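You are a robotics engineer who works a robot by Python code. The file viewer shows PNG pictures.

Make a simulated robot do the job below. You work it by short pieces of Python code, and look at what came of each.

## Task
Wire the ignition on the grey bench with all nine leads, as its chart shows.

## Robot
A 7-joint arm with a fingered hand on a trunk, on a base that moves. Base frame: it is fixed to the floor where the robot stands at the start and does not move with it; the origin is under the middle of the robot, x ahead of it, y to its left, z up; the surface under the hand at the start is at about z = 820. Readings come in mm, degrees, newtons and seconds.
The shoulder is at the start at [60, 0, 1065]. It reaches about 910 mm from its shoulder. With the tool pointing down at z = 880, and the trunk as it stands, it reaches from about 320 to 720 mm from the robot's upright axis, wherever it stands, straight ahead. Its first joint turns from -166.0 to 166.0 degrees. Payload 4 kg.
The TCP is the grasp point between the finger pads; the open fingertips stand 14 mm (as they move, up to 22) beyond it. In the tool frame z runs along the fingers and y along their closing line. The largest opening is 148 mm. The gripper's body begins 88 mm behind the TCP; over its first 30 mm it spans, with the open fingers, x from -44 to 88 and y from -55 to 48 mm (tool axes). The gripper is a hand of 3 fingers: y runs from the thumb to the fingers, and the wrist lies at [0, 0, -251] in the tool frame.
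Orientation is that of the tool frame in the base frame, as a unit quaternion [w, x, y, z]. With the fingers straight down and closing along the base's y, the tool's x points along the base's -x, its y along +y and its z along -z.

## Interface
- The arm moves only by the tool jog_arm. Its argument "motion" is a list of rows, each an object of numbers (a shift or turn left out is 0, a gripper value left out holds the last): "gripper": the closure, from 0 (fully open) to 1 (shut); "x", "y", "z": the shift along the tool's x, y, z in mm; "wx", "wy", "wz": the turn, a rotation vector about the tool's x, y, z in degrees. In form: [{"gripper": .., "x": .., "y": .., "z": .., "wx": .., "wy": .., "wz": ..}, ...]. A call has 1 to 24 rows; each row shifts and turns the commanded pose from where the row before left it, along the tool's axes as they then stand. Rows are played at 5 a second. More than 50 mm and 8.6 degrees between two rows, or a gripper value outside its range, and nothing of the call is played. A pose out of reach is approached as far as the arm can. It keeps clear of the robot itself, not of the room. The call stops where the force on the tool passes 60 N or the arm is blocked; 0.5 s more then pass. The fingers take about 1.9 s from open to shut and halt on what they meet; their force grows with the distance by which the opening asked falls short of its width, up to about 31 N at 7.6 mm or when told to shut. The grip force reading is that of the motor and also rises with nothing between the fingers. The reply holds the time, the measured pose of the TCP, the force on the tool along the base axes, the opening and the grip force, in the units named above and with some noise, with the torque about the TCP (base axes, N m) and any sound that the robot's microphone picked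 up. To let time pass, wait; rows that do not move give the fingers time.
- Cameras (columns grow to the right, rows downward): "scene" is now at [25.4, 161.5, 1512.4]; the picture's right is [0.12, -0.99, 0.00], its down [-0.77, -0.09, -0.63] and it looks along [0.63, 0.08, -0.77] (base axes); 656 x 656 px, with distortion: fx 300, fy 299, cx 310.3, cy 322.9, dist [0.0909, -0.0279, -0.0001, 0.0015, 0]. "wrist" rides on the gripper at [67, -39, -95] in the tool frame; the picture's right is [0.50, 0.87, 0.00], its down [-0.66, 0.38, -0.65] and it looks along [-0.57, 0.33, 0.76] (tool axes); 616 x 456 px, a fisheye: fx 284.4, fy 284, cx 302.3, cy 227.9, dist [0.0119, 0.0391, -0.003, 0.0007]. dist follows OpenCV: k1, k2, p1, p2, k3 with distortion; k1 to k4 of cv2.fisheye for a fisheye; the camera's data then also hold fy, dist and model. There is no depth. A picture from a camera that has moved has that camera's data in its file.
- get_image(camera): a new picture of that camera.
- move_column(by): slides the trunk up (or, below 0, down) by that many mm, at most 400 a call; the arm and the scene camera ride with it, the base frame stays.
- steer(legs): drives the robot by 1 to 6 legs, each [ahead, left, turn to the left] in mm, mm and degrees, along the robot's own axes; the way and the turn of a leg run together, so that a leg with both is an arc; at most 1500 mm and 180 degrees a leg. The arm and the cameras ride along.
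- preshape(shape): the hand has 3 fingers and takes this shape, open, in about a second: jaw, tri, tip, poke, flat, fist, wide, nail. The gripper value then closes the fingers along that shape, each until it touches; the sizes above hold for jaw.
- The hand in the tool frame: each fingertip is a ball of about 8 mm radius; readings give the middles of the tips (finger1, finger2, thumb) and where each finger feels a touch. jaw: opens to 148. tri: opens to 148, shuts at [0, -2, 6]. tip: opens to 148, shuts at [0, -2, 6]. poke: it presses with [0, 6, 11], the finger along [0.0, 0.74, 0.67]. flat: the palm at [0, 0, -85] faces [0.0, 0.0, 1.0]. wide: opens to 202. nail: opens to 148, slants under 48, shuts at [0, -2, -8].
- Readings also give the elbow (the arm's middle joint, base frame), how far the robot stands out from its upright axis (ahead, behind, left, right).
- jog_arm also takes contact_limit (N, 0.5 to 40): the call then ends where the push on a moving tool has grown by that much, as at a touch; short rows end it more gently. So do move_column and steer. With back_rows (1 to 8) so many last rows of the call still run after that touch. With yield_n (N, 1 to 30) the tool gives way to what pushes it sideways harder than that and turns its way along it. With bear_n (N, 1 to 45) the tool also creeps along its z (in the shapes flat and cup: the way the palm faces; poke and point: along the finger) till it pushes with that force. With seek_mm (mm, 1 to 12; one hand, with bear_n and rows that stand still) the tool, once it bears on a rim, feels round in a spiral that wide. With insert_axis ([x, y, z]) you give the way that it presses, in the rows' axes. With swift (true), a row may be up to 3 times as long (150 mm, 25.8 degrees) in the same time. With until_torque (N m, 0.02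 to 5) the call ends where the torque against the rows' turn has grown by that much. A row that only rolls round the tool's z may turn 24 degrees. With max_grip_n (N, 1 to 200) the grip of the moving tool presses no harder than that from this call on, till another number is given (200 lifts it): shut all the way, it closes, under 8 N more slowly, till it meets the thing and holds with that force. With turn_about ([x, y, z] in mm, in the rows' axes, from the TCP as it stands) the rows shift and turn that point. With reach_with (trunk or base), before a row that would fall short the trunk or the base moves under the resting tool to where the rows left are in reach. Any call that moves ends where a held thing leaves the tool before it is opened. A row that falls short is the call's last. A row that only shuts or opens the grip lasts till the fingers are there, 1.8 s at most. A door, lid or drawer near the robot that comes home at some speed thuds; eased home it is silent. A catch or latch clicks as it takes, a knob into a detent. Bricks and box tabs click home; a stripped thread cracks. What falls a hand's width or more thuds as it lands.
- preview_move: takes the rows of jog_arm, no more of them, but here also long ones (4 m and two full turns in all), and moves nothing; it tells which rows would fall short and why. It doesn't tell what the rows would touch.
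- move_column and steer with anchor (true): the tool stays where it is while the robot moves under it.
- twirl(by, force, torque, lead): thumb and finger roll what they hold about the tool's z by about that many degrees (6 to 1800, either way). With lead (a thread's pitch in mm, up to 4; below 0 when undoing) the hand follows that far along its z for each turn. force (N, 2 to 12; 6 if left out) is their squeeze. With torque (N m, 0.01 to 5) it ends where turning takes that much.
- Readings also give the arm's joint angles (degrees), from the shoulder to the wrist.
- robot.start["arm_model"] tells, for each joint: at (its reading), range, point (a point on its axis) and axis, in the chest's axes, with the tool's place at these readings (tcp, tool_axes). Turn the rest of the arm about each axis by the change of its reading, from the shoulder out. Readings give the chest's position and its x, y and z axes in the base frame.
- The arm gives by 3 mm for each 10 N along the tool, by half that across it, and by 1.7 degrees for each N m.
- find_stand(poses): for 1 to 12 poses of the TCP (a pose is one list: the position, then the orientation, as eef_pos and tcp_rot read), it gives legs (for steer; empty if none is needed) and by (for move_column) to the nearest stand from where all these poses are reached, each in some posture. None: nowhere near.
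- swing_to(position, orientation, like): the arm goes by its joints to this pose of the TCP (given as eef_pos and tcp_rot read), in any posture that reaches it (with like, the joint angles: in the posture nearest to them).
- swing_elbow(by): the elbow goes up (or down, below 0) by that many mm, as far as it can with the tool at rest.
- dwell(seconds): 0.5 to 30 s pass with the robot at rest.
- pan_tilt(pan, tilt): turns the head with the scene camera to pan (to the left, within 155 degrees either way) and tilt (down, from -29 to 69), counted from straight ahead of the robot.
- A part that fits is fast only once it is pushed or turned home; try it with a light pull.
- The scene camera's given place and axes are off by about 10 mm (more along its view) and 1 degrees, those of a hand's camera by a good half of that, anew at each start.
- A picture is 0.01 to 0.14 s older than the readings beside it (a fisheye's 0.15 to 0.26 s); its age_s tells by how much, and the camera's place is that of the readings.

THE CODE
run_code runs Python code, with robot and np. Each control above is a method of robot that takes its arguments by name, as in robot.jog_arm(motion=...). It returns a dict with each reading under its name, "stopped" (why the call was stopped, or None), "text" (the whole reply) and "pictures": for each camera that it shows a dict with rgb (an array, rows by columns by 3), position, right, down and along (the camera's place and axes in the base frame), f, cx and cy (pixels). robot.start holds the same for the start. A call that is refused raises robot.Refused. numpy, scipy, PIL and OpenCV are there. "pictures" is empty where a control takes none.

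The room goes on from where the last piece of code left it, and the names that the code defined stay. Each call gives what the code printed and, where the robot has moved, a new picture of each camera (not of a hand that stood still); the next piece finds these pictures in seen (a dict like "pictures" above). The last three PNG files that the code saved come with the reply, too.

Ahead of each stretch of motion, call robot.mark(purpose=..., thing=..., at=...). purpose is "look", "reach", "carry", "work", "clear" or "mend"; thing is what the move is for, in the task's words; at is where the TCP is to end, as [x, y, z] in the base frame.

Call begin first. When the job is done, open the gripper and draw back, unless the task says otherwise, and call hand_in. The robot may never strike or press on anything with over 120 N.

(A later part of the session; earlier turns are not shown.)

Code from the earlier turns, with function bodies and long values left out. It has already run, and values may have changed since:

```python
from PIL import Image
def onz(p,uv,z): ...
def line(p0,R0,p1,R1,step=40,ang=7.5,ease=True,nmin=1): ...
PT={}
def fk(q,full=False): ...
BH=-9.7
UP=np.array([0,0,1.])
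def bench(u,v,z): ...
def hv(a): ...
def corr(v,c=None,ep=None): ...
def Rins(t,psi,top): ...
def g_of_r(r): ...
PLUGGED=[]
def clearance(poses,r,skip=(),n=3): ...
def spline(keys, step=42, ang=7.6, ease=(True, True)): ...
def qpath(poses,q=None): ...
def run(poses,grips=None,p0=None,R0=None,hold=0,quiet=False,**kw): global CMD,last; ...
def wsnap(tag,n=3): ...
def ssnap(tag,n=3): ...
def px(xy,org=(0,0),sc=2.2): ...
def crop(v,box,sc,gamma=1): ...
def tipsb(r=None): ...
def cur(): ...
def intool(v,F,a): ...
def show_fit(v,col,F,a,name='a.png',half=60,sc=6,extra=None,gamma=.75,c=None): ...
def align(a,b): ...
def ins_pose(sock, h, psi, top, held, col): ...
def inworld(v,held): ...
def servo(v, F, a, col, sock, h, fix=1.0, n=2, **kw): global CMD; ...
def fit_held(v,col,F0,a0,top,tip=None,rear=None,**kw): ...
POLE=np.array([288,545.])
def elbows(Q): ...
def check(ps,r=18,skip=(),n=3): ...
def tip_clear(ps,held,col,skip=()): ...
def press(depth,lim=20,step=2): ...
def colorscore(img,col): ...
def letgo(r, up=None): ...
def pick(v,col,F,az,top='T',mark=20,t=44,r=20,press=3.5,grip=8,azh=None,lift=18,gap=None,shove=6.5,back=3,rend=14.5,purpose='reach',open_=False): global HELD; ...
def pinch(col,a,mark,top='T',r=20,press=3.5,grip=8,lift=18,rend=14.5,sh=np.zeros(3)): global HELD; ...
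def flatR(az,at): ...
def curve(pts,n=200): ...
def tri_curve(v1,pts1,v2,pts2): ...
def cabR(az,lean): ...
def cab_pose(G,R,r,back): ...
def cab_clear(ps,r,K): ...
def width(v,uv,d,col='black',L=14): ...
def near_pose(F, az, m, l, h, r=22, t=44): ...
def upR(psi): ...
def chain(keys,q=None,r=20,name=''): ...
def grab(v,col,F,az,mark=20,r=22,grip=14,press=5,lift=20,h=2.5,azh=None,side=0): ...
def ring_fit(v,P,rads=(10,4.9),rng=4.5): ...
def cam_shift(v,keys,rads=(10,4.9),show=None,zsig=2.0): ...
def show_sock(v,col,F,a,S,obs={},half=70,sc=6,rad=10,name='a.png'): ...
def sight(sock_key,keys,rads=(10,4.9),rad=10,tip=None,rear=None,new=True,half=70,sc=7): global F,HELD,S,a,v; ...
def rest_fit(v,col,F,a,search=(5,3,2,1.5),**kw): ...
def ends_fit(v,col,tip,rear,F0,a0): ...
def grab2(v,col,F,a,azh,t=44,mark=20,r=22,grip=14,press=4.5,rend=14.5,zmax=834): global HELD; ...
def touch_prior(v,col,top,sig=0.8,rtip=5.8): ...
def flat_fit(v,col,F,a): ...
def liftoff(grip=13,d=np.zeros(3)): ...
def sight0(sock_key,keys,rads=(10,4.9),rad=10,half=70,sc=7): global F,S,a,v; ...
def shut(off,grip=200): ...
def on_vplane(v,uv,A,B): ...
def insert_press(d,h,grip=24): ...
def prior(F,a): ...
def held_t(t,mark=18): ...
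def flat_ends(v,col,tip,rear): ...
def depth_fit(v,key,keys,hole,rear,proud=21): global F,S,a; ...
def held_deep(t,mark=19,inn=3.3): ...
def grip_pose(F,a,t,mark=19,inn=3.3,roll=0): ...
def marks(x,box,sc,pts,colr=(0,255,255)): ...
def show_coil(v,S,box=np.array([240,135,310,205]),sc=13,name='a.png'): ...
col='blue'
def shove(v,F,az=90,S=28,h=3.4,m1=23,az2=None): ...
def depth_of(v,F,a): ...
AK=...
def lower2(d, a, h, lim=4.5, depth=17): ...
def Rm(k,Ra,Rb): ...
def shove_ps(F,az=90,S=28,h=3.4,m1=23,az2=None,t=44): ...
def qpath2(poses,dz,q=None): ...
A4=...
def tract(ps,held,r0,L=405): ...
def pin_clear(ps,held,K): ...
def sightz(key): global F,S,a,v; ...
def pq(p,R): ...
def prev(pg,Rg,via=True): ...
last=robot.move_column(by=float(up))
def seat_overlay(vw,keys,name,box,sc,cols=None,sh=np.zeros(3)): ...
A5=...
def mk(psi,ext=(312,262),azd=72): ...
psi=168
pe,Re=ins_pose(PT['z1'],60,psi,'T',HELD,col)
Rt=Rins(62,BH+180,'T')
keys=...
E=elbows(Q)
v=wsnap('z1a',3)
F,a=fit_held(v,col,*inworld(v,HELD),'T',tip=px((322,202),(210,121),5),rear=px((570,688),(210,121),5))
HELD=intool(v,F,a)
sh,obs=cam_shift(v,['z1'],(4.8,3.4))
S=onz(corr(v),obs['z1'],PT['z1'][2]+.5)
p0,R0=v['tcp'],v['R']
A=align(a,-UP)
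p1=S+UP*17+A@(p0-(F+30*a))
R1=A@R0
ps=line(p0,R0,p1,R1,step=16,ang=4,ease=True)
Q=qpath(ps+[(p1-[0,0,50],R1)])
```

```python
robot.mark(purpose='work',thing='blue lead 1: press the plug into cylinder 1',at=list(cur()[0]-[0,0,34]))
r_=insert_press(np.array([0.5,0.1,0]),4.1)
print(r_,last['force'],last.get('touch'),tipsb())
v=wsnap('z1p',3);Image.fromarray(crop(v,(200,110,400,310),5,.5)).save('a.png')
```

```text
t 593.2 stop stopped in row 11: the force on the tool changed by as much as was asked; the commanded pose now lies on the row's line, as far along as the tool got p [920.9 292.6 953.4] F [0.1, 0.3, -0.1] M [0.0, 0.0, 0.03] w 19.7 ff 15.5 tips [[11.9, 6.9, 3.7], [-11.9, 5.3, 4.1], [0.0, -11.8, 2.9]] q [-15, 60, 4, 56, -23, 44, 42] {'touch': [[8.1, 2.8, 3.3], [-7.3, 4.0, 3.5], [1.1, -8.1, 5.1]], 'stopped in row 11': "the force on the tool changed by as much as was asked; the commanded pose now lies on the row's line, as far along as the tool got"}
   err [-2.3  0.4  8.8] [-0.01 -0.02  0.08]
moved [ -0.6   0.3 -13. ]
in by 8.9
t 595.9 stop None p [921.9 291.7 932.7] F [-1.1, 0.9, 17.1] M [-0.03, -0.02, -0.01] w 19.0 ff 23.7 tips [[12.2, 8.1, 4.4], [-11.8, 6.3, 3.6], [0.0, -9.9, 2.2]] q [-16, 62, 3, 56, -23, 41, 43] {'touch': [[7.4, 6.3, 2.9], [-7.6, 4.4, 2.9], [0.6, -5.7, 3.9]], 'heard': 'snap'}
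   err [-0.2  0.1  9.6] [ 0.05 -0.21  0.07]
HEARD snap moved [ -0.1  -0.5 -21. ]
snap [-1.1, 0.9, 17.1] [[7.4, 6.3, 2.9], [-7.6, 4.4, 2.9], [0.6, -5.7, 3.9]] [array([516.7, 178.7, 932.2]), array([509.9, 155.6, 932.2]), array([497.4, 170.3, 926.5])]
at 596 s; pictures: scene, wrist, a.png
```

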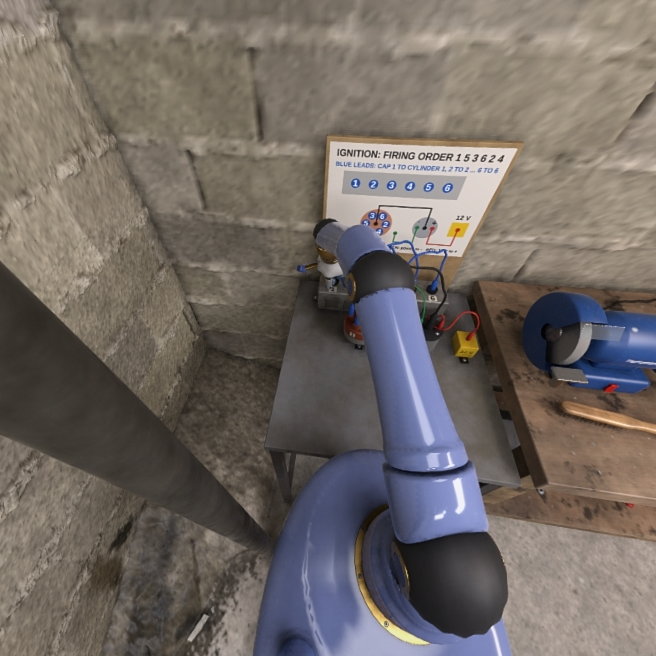

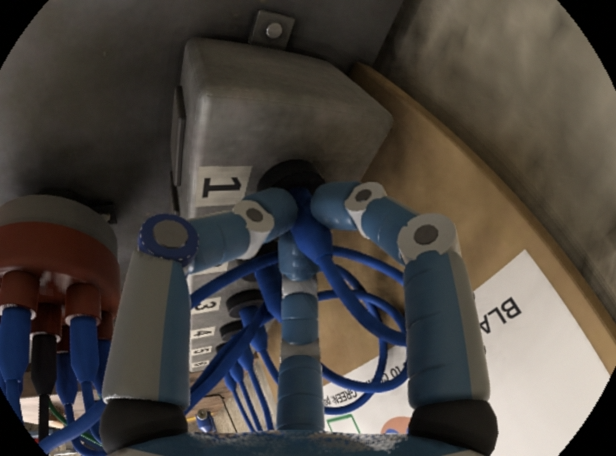

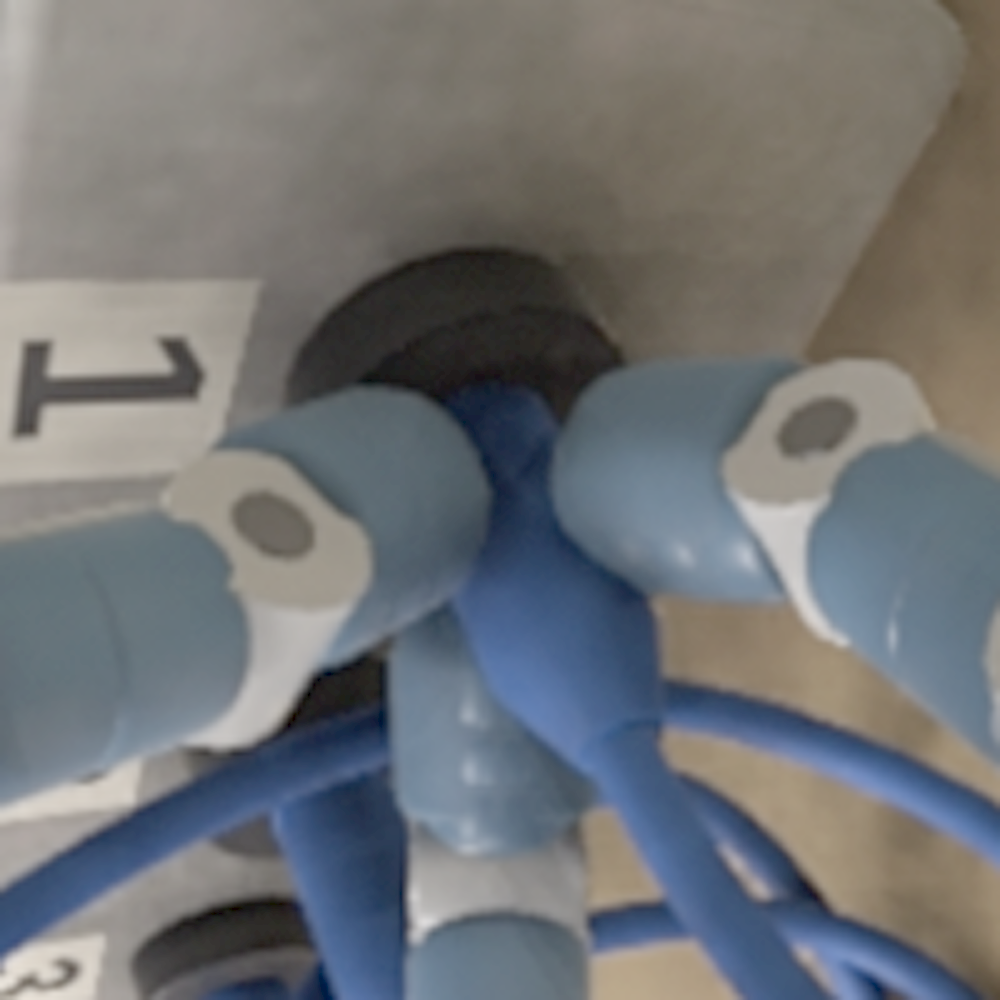

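```python
PLUGGED.append('z1')
th=hv(BH+155)
robot.mark(purpose='clear',thing='blue lead 1',at=list(cur()[0]+[0,0,85]+70*th))
p1,R1=letgo(23)
p1=cur()[0]
ps=[(p1+[0,0,z]+d*th,R1) for z,d in ((10,0),(25,0),(44,6),(60,22),(74,46),(85,70))]
check(ps,23,skip=('plz1','well1'),n=4);print(cab_clear(ps,23,A5))
run(ps,None,p1,R1,hold=1)
v=wsnap('z1c',4)
Image.fromarray(crop(v,(0,0,616,456),2,0.7)).save('b.png')
```

```text
n 6 q end [-21.  45.   2.  73. -23.  43.  48.   0.] qmin [-21.  45.   2.  56. -23.  42.  42.] qmax [-15.  61.   4.  73. -22.  45.  48.   0.] pole min 302.0 end 302.0 elbow [ 470.  304. 1364.]
[('block', (17.6, 0, 0)), ('plz2', (20.2, 0, 17)), ('well2', (31.0, 0, 16)), ('board', (46.3, 1, 12))]
[66.0, 68.0, 70.0, 74.0, 79.0, 73.0]
t 599.1 stop None p [ 866.4  331.3 1013.5] F [0.4, -0.7, 0.2] M [-0.04, 0.02, 0.0] w 31.0 ff 0.1 tips [[19.6, 12.4, 6.2], [-20.0, 12.3, 6.2], [0.3, -22.2, 6.0]] q [-21, 45, 2, 73, -23, 43, 48] {}
   err [ 1.1 -0.7 -5.4] [0.05 0.45 0.03]
at 599 s; pictures: scene, wrist, b.png
```

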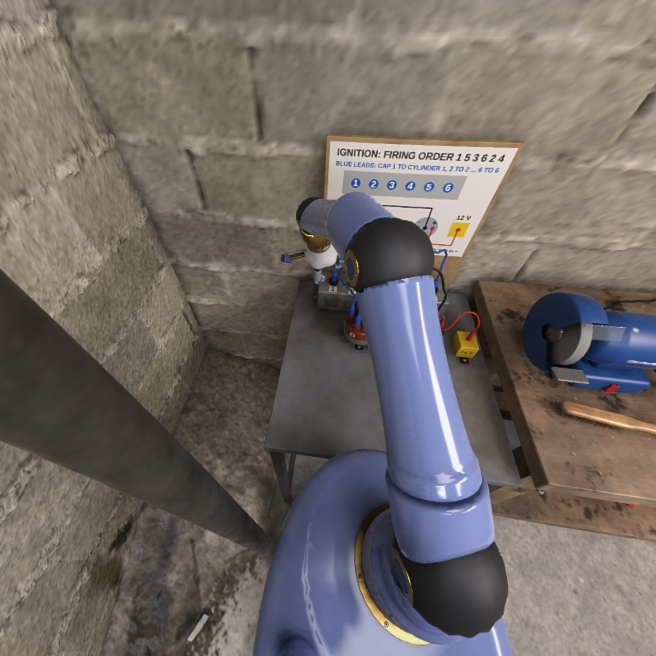

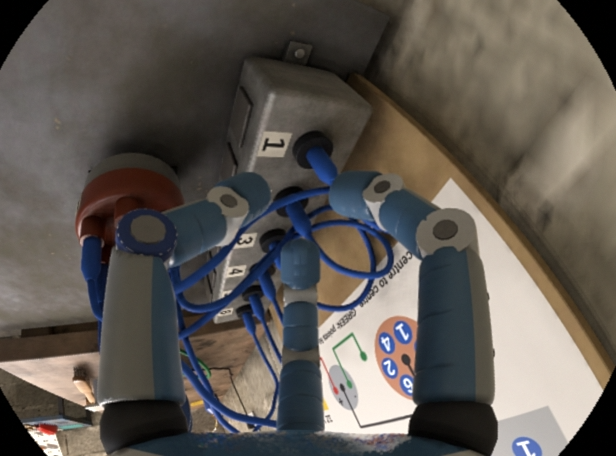

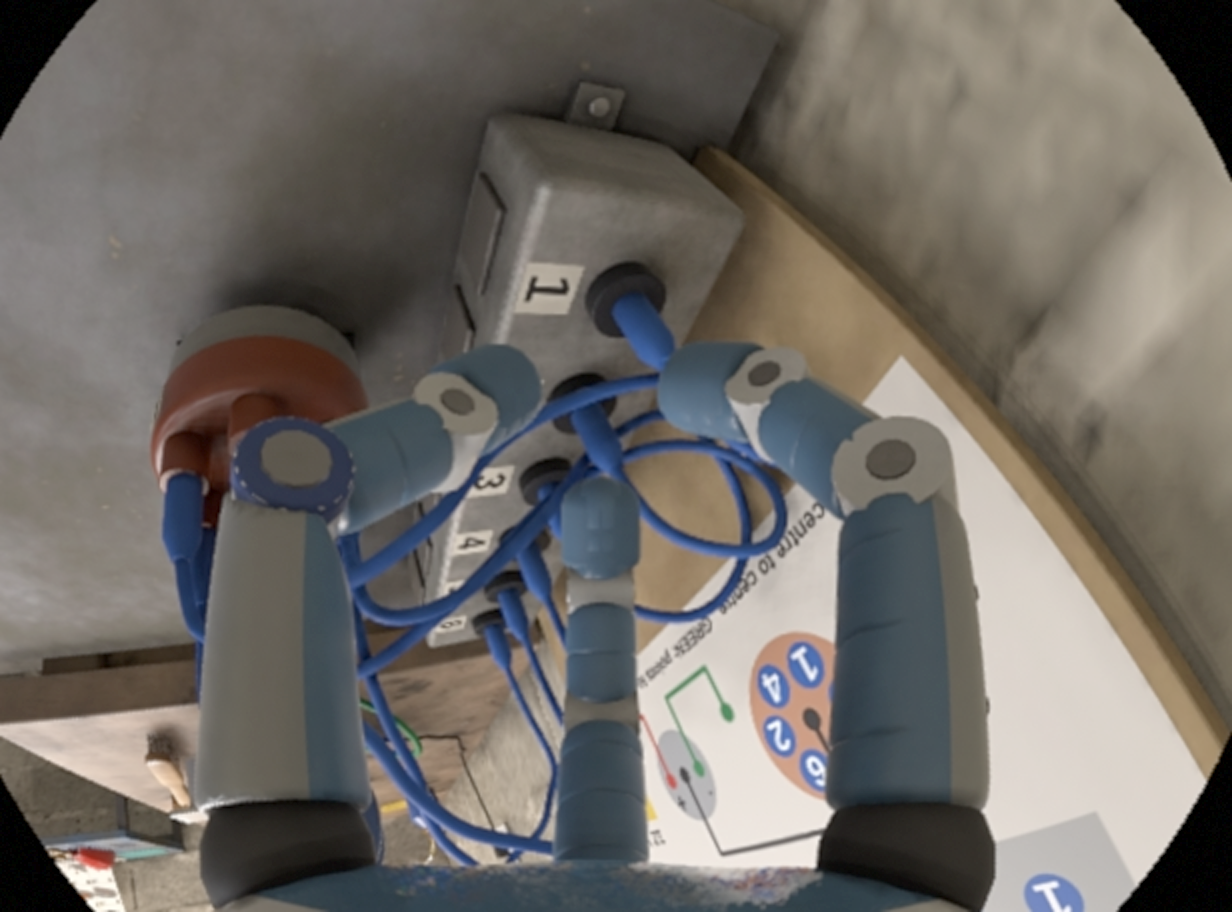

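```python
p0,R0=cur();qs=corr(ssnap('t',1))
targets=np.array([PT[k] for k in PT if k in PLUGGED]);print([k for k in PT if k in PLUGGED])
def occl(q7):
    ch=np.array(last['chest position']);A=np.array(last['chest axes']).T
    t,Rt,pts,axs=fk(q7,True);P=np.array([ch+A@x for x in (pts[1],pts[3],pts[5],t)]);o=qs['position'];m=1e9
    for i,r in enumerate((68,55,50)):
        for k in np.linspace(0,1,15):
            c=P[i]+(P[i+1]-P[i])*k;D=targets-o;D/=np.linalg.norm(D,axis=1)[:,None];d=np.linalg.norm(np.cross(c-o,D),axis=1).min()-r;m=min(m,d)
    return round(m)
for (u_,v_,z_,psi,t_) in [(220,260,1080,150,75),(200,280,1080,140,75),(260,290,1080,135,65),(180,240,1080,150,80),(150,-200,1100,200,80),(170,-260,1100,205,80),(250,300,1060,130,60)]:
    Re=Rins(t_,BH+psi,'T');pe=bench(u_,v_,z_)
    keys=[(p0,R0),(bench(370,225,1075),Rm(.3,R0,Re))]+([(bench(190,100,1100),Rm(.6,R0,Re))] if v_<0 else [])+[(pe,Re)]
    ps=spline(keys,step=44,ang=8);Q=qpath(ps);E=elbows(Q)
    print((u_,v_,z_,psi,t_),len(ps),Q[-1].round(0),Q[:,7].max().round(1),'pole',np.linalg.norm(E[:,:2]-POLE,axis=1).min().round(0),'occl',occl(Q[-1,:7]))
```

```text
['c0', 'c1', 'c2', 'c3', 'c4', 'c5', 'c6', 'coil', 'minus', 'plus', 'pts', 'v12', 'z1', 'z2', 'z3', 'z5', 'z6', 'z4']
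(220, 260, 1080, 150, 75) 7 [-37.  21.   2. 100. -18.  55.  78.   0.] 0.0 pole 227.0 occl -60
(200, 280, 1080, 140, 75) 8 [-43.  22.  -0.  98. -17.  60.  91.   0.] 0.0 pole 212.0 occl -62
(260, 290, 1080, 135, 65) 7 [-49.  32.  -7.  85. -24.  64.  98.   0.] 0.0 pole 187.0 occl -63
(180, 240, 1080, 150, 80) 8 [-33.  15.   4. 107. -13.  55.  75.   0.] 0.0 pole 242.0 occl -57
(150, -200, 1100, 200, 80) 16 [ 16.   8. -23. 114.  14.  55. -66.   0.] 0.0 pole 277.0 occl 29
(170, -260, 1100, 205, 80) 17 [ 25.  17. -21. 102.  18.  60. -78.   0.] 0.0 pole 279.0 occl 31
(250, 300, 1060, 130, 60) 7 [-54.  36. -11.  84. -26.  66. 107.   0.] 0.0 pole 164.0 occl -35
at 599 s; pictures: none, as the robot has not moved
```

```python
Re=Rins(72,BH+192,'T');pe=bench(175,-165,1075)
keys=[(p0,R0),(bench(365,222,1065),Rm(.1,R0,Re)),(bench(240,170,1085),Rm(.35,R0,Re)),(bench(180,30,1080),Rm(.7,R0,Re)),(pe,Re)]
ps=spline(keys,step=46,ang=8);Q=qpath(ps);E=elbows(Q)
print(len(ps),Q[-1].round(0),Q[:,3].max(),Q[:,7].max().round(1),'pole',np.linalg.norm(E[:,:2]-POLE,axis=1).min().round(0),'occl',occl(Q[-1,:7]))
A1=np.array([bench(328,91,960),bench(335,100,1010),bench(380,125,1015),bench(450,135,985),bench(520,140,965)])
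cl=[min(cab_clear([x],23 if i<7 else 82,K)[0] for K in (A1,A5,A4,AK)) for i,x in enumerate(ps)];print(cl)
assert Q[:,7].max()<1 and Q[:,3].max()<144 and min(cl)>20
robot.mark(purpose='clear',thing='the wired ignition',at=list(pe))
g0=g_of_r(23);gs=[g0]*6+list(np.linspace(g0,0,len(ps)-6+1)[1:])
run(ps,gs,p0,R0,hold=4)
v=wsnap('end',6);s=ssnap('end',8)
Image.fromarray(crop(s,(305,200,495,380),6,0.75)).save('a.png');Image.fromarray(crop(v,(0,0,616,456),2,0.7)).save('b.png')
```

```text
14 [  4.   6. -31. 122.  25.  42. -64.   0.] 134.16282341092014 0.1 pole 259.0 occl -5
[52.0, 73.0, 84.0, 91.0, 103.0, 117.0, 127.0, 117.0, 134.0, 134.0, 140.0, 147.0, 161.0, 160.0]
t 603.2 stop None p [ 541.2   17.6 1075.1] F [0.2, -0.5, -0.4] M [-0.04, 0.01, -0.01] w 145.8 ff 0.2 tips [[70.9, 41.9, 5.6], [-70.9, 41.3, 5.8], [0.0, -82.1, 4.7]] q [6, 6, -30, 122, 25, 42, -64] {'mean force': [-0.07, -0.22, 0.17]}
   err [ 1.  -0.8  0.1] [ 0.01 -0.05 -0.12]
at 603 s; pictures: scene, wrist, a.png, b.png
```

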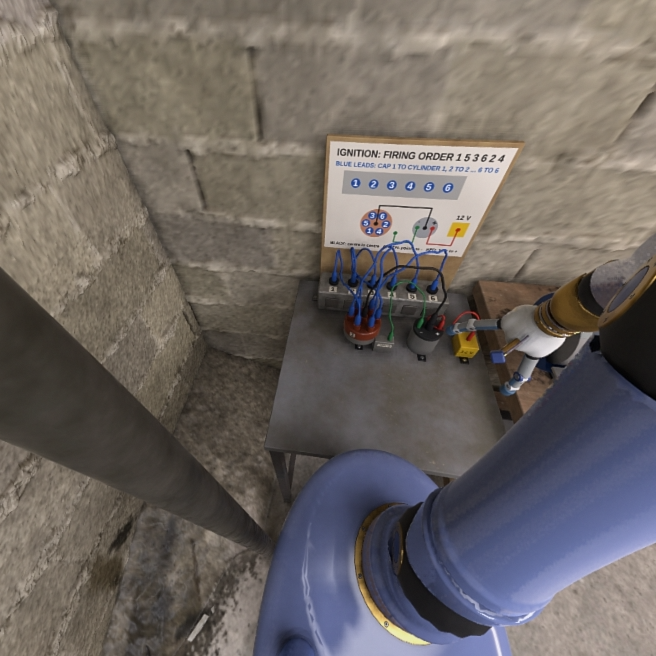

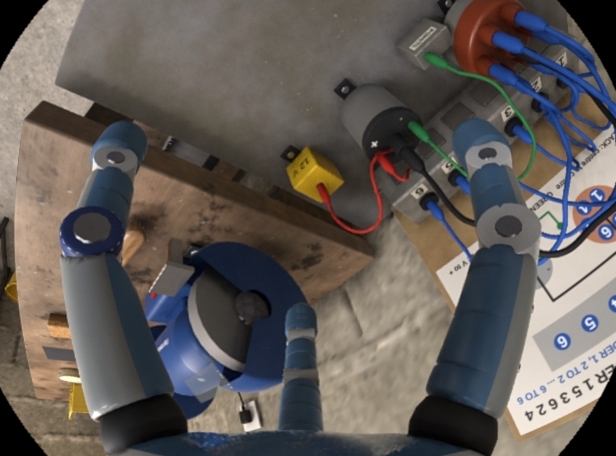

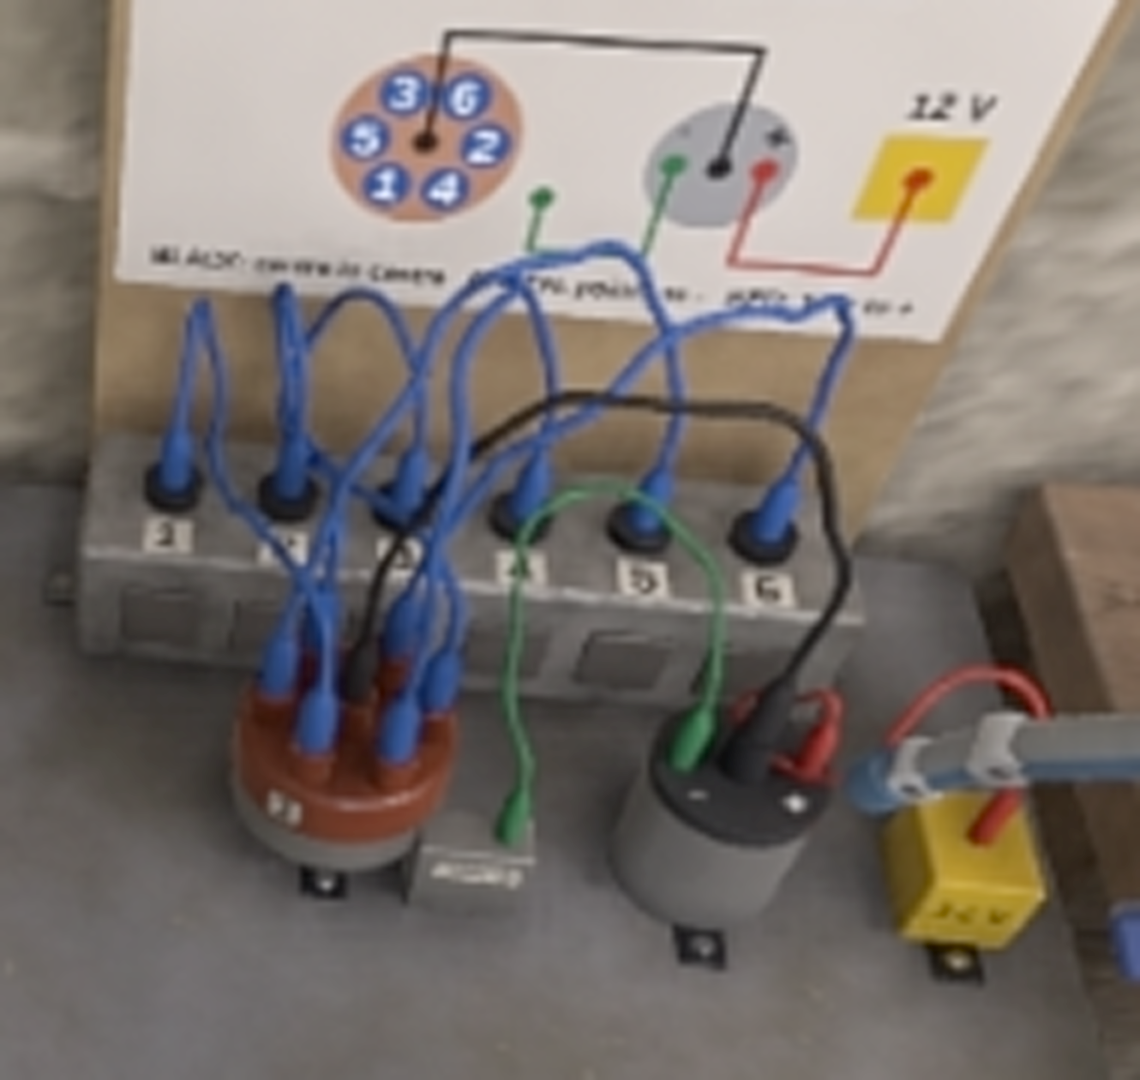

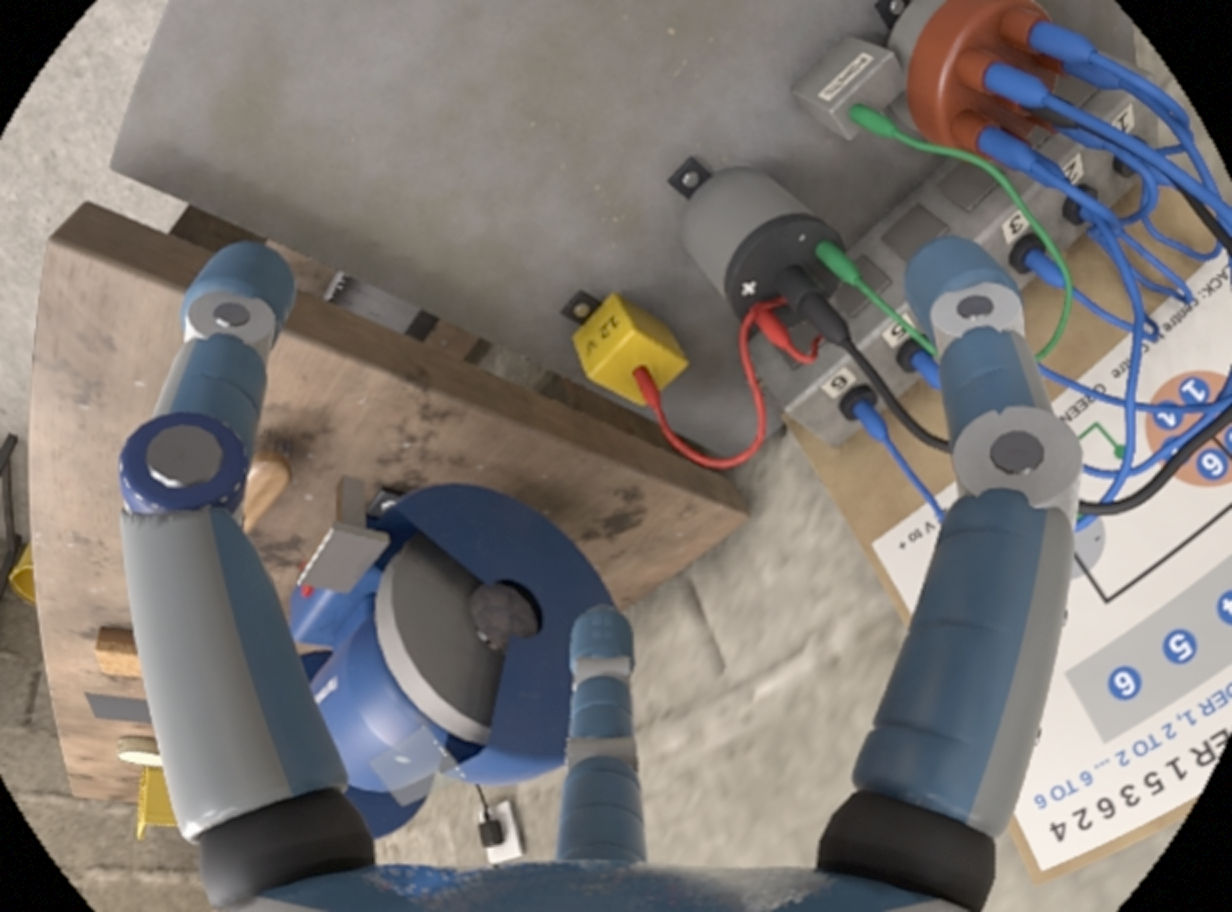

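```python
Image.fromarray(crop(v,(295,95,455,235),7,0.55)).save('a.png')
Image.fromarray(crop(v,(400,0,560,140),7,0.6)).save('b.png')
Image.fromarray(crop(s,(322,262,446,300),11,0.6)).save('c.png')
```

```text
at 603 s; pictures: a.png, b.png, c.png
```

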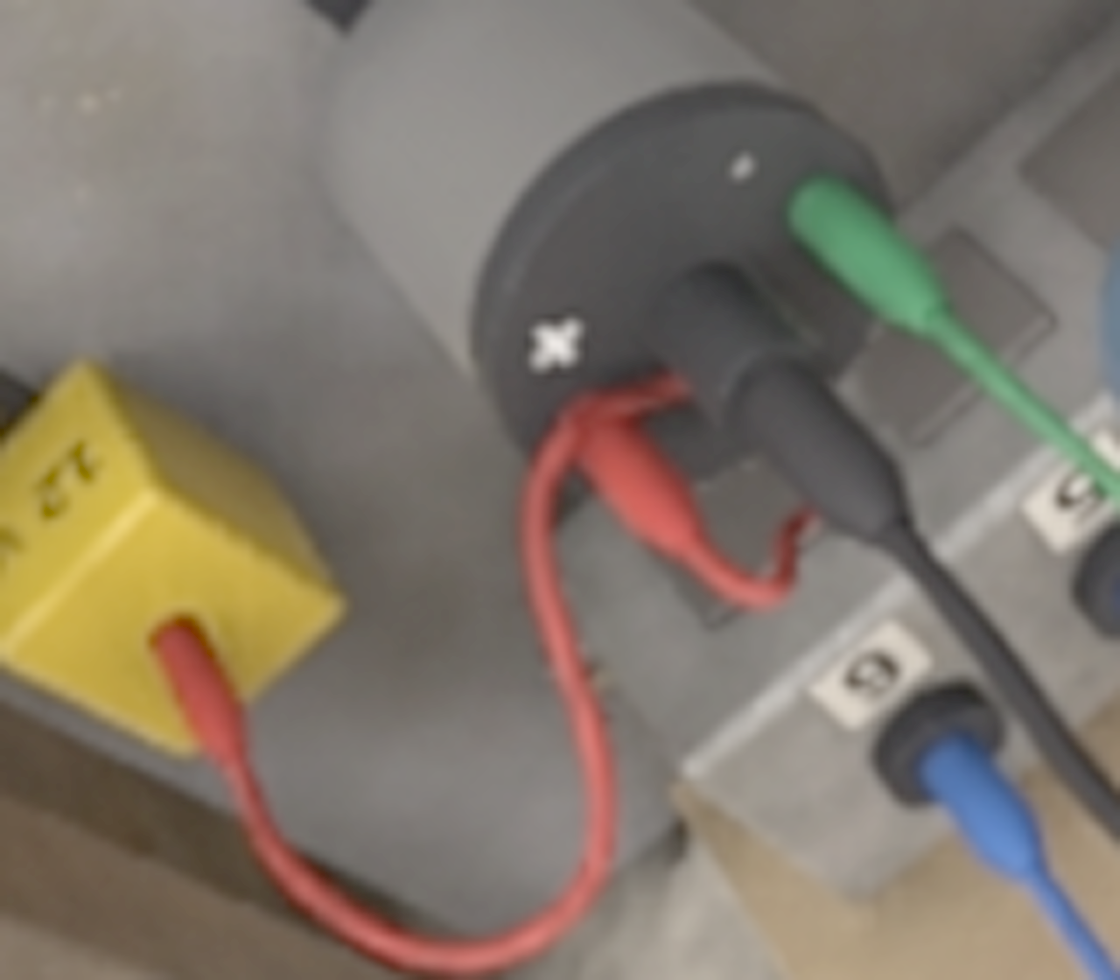

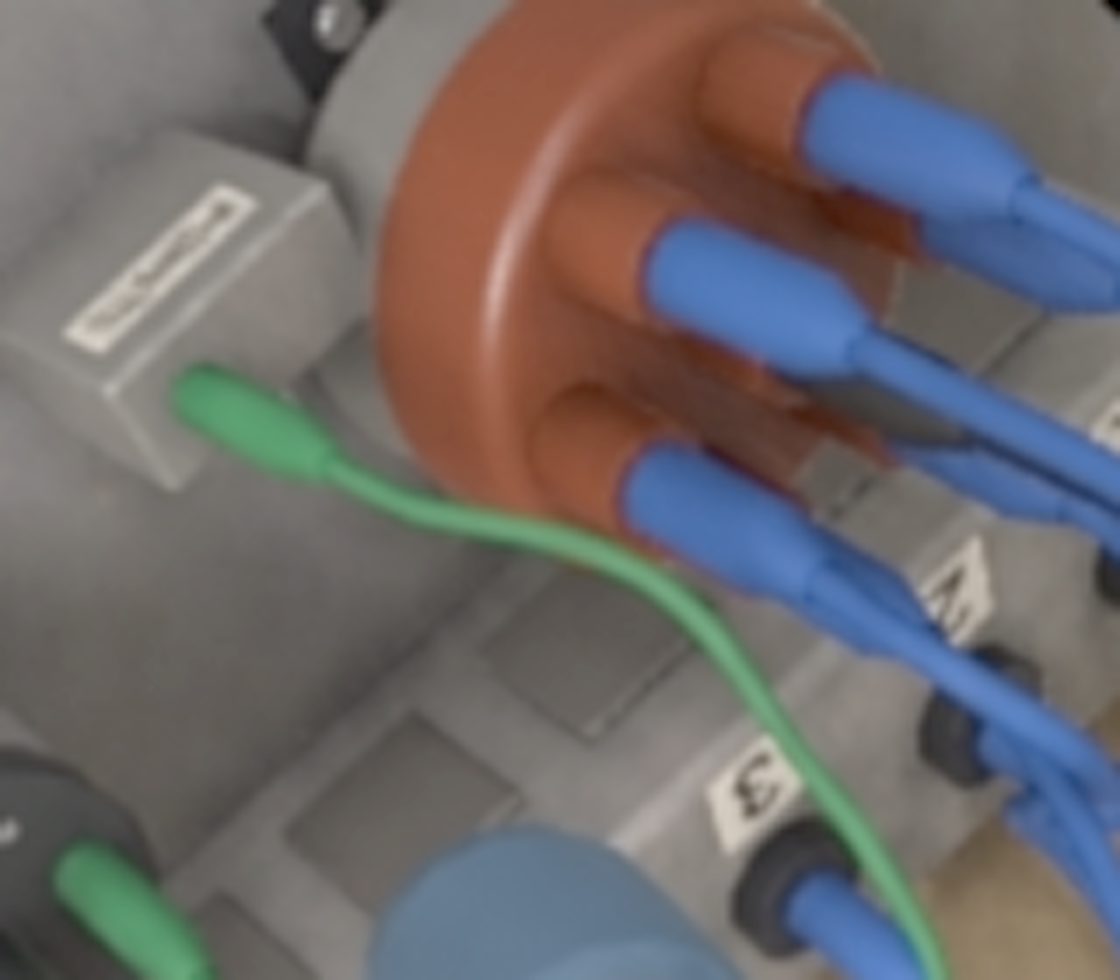

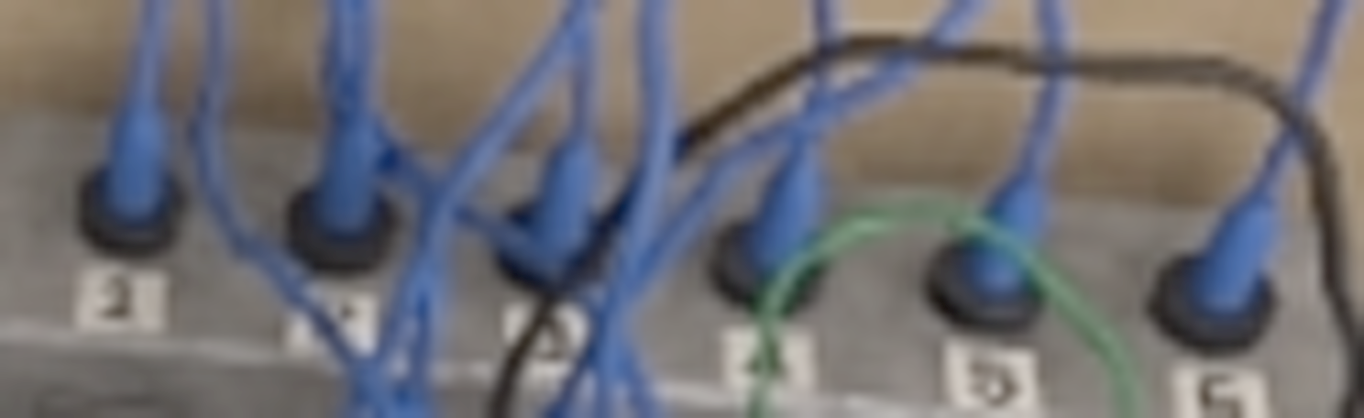

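Request:
hand_in()

```text
Handed in.
```

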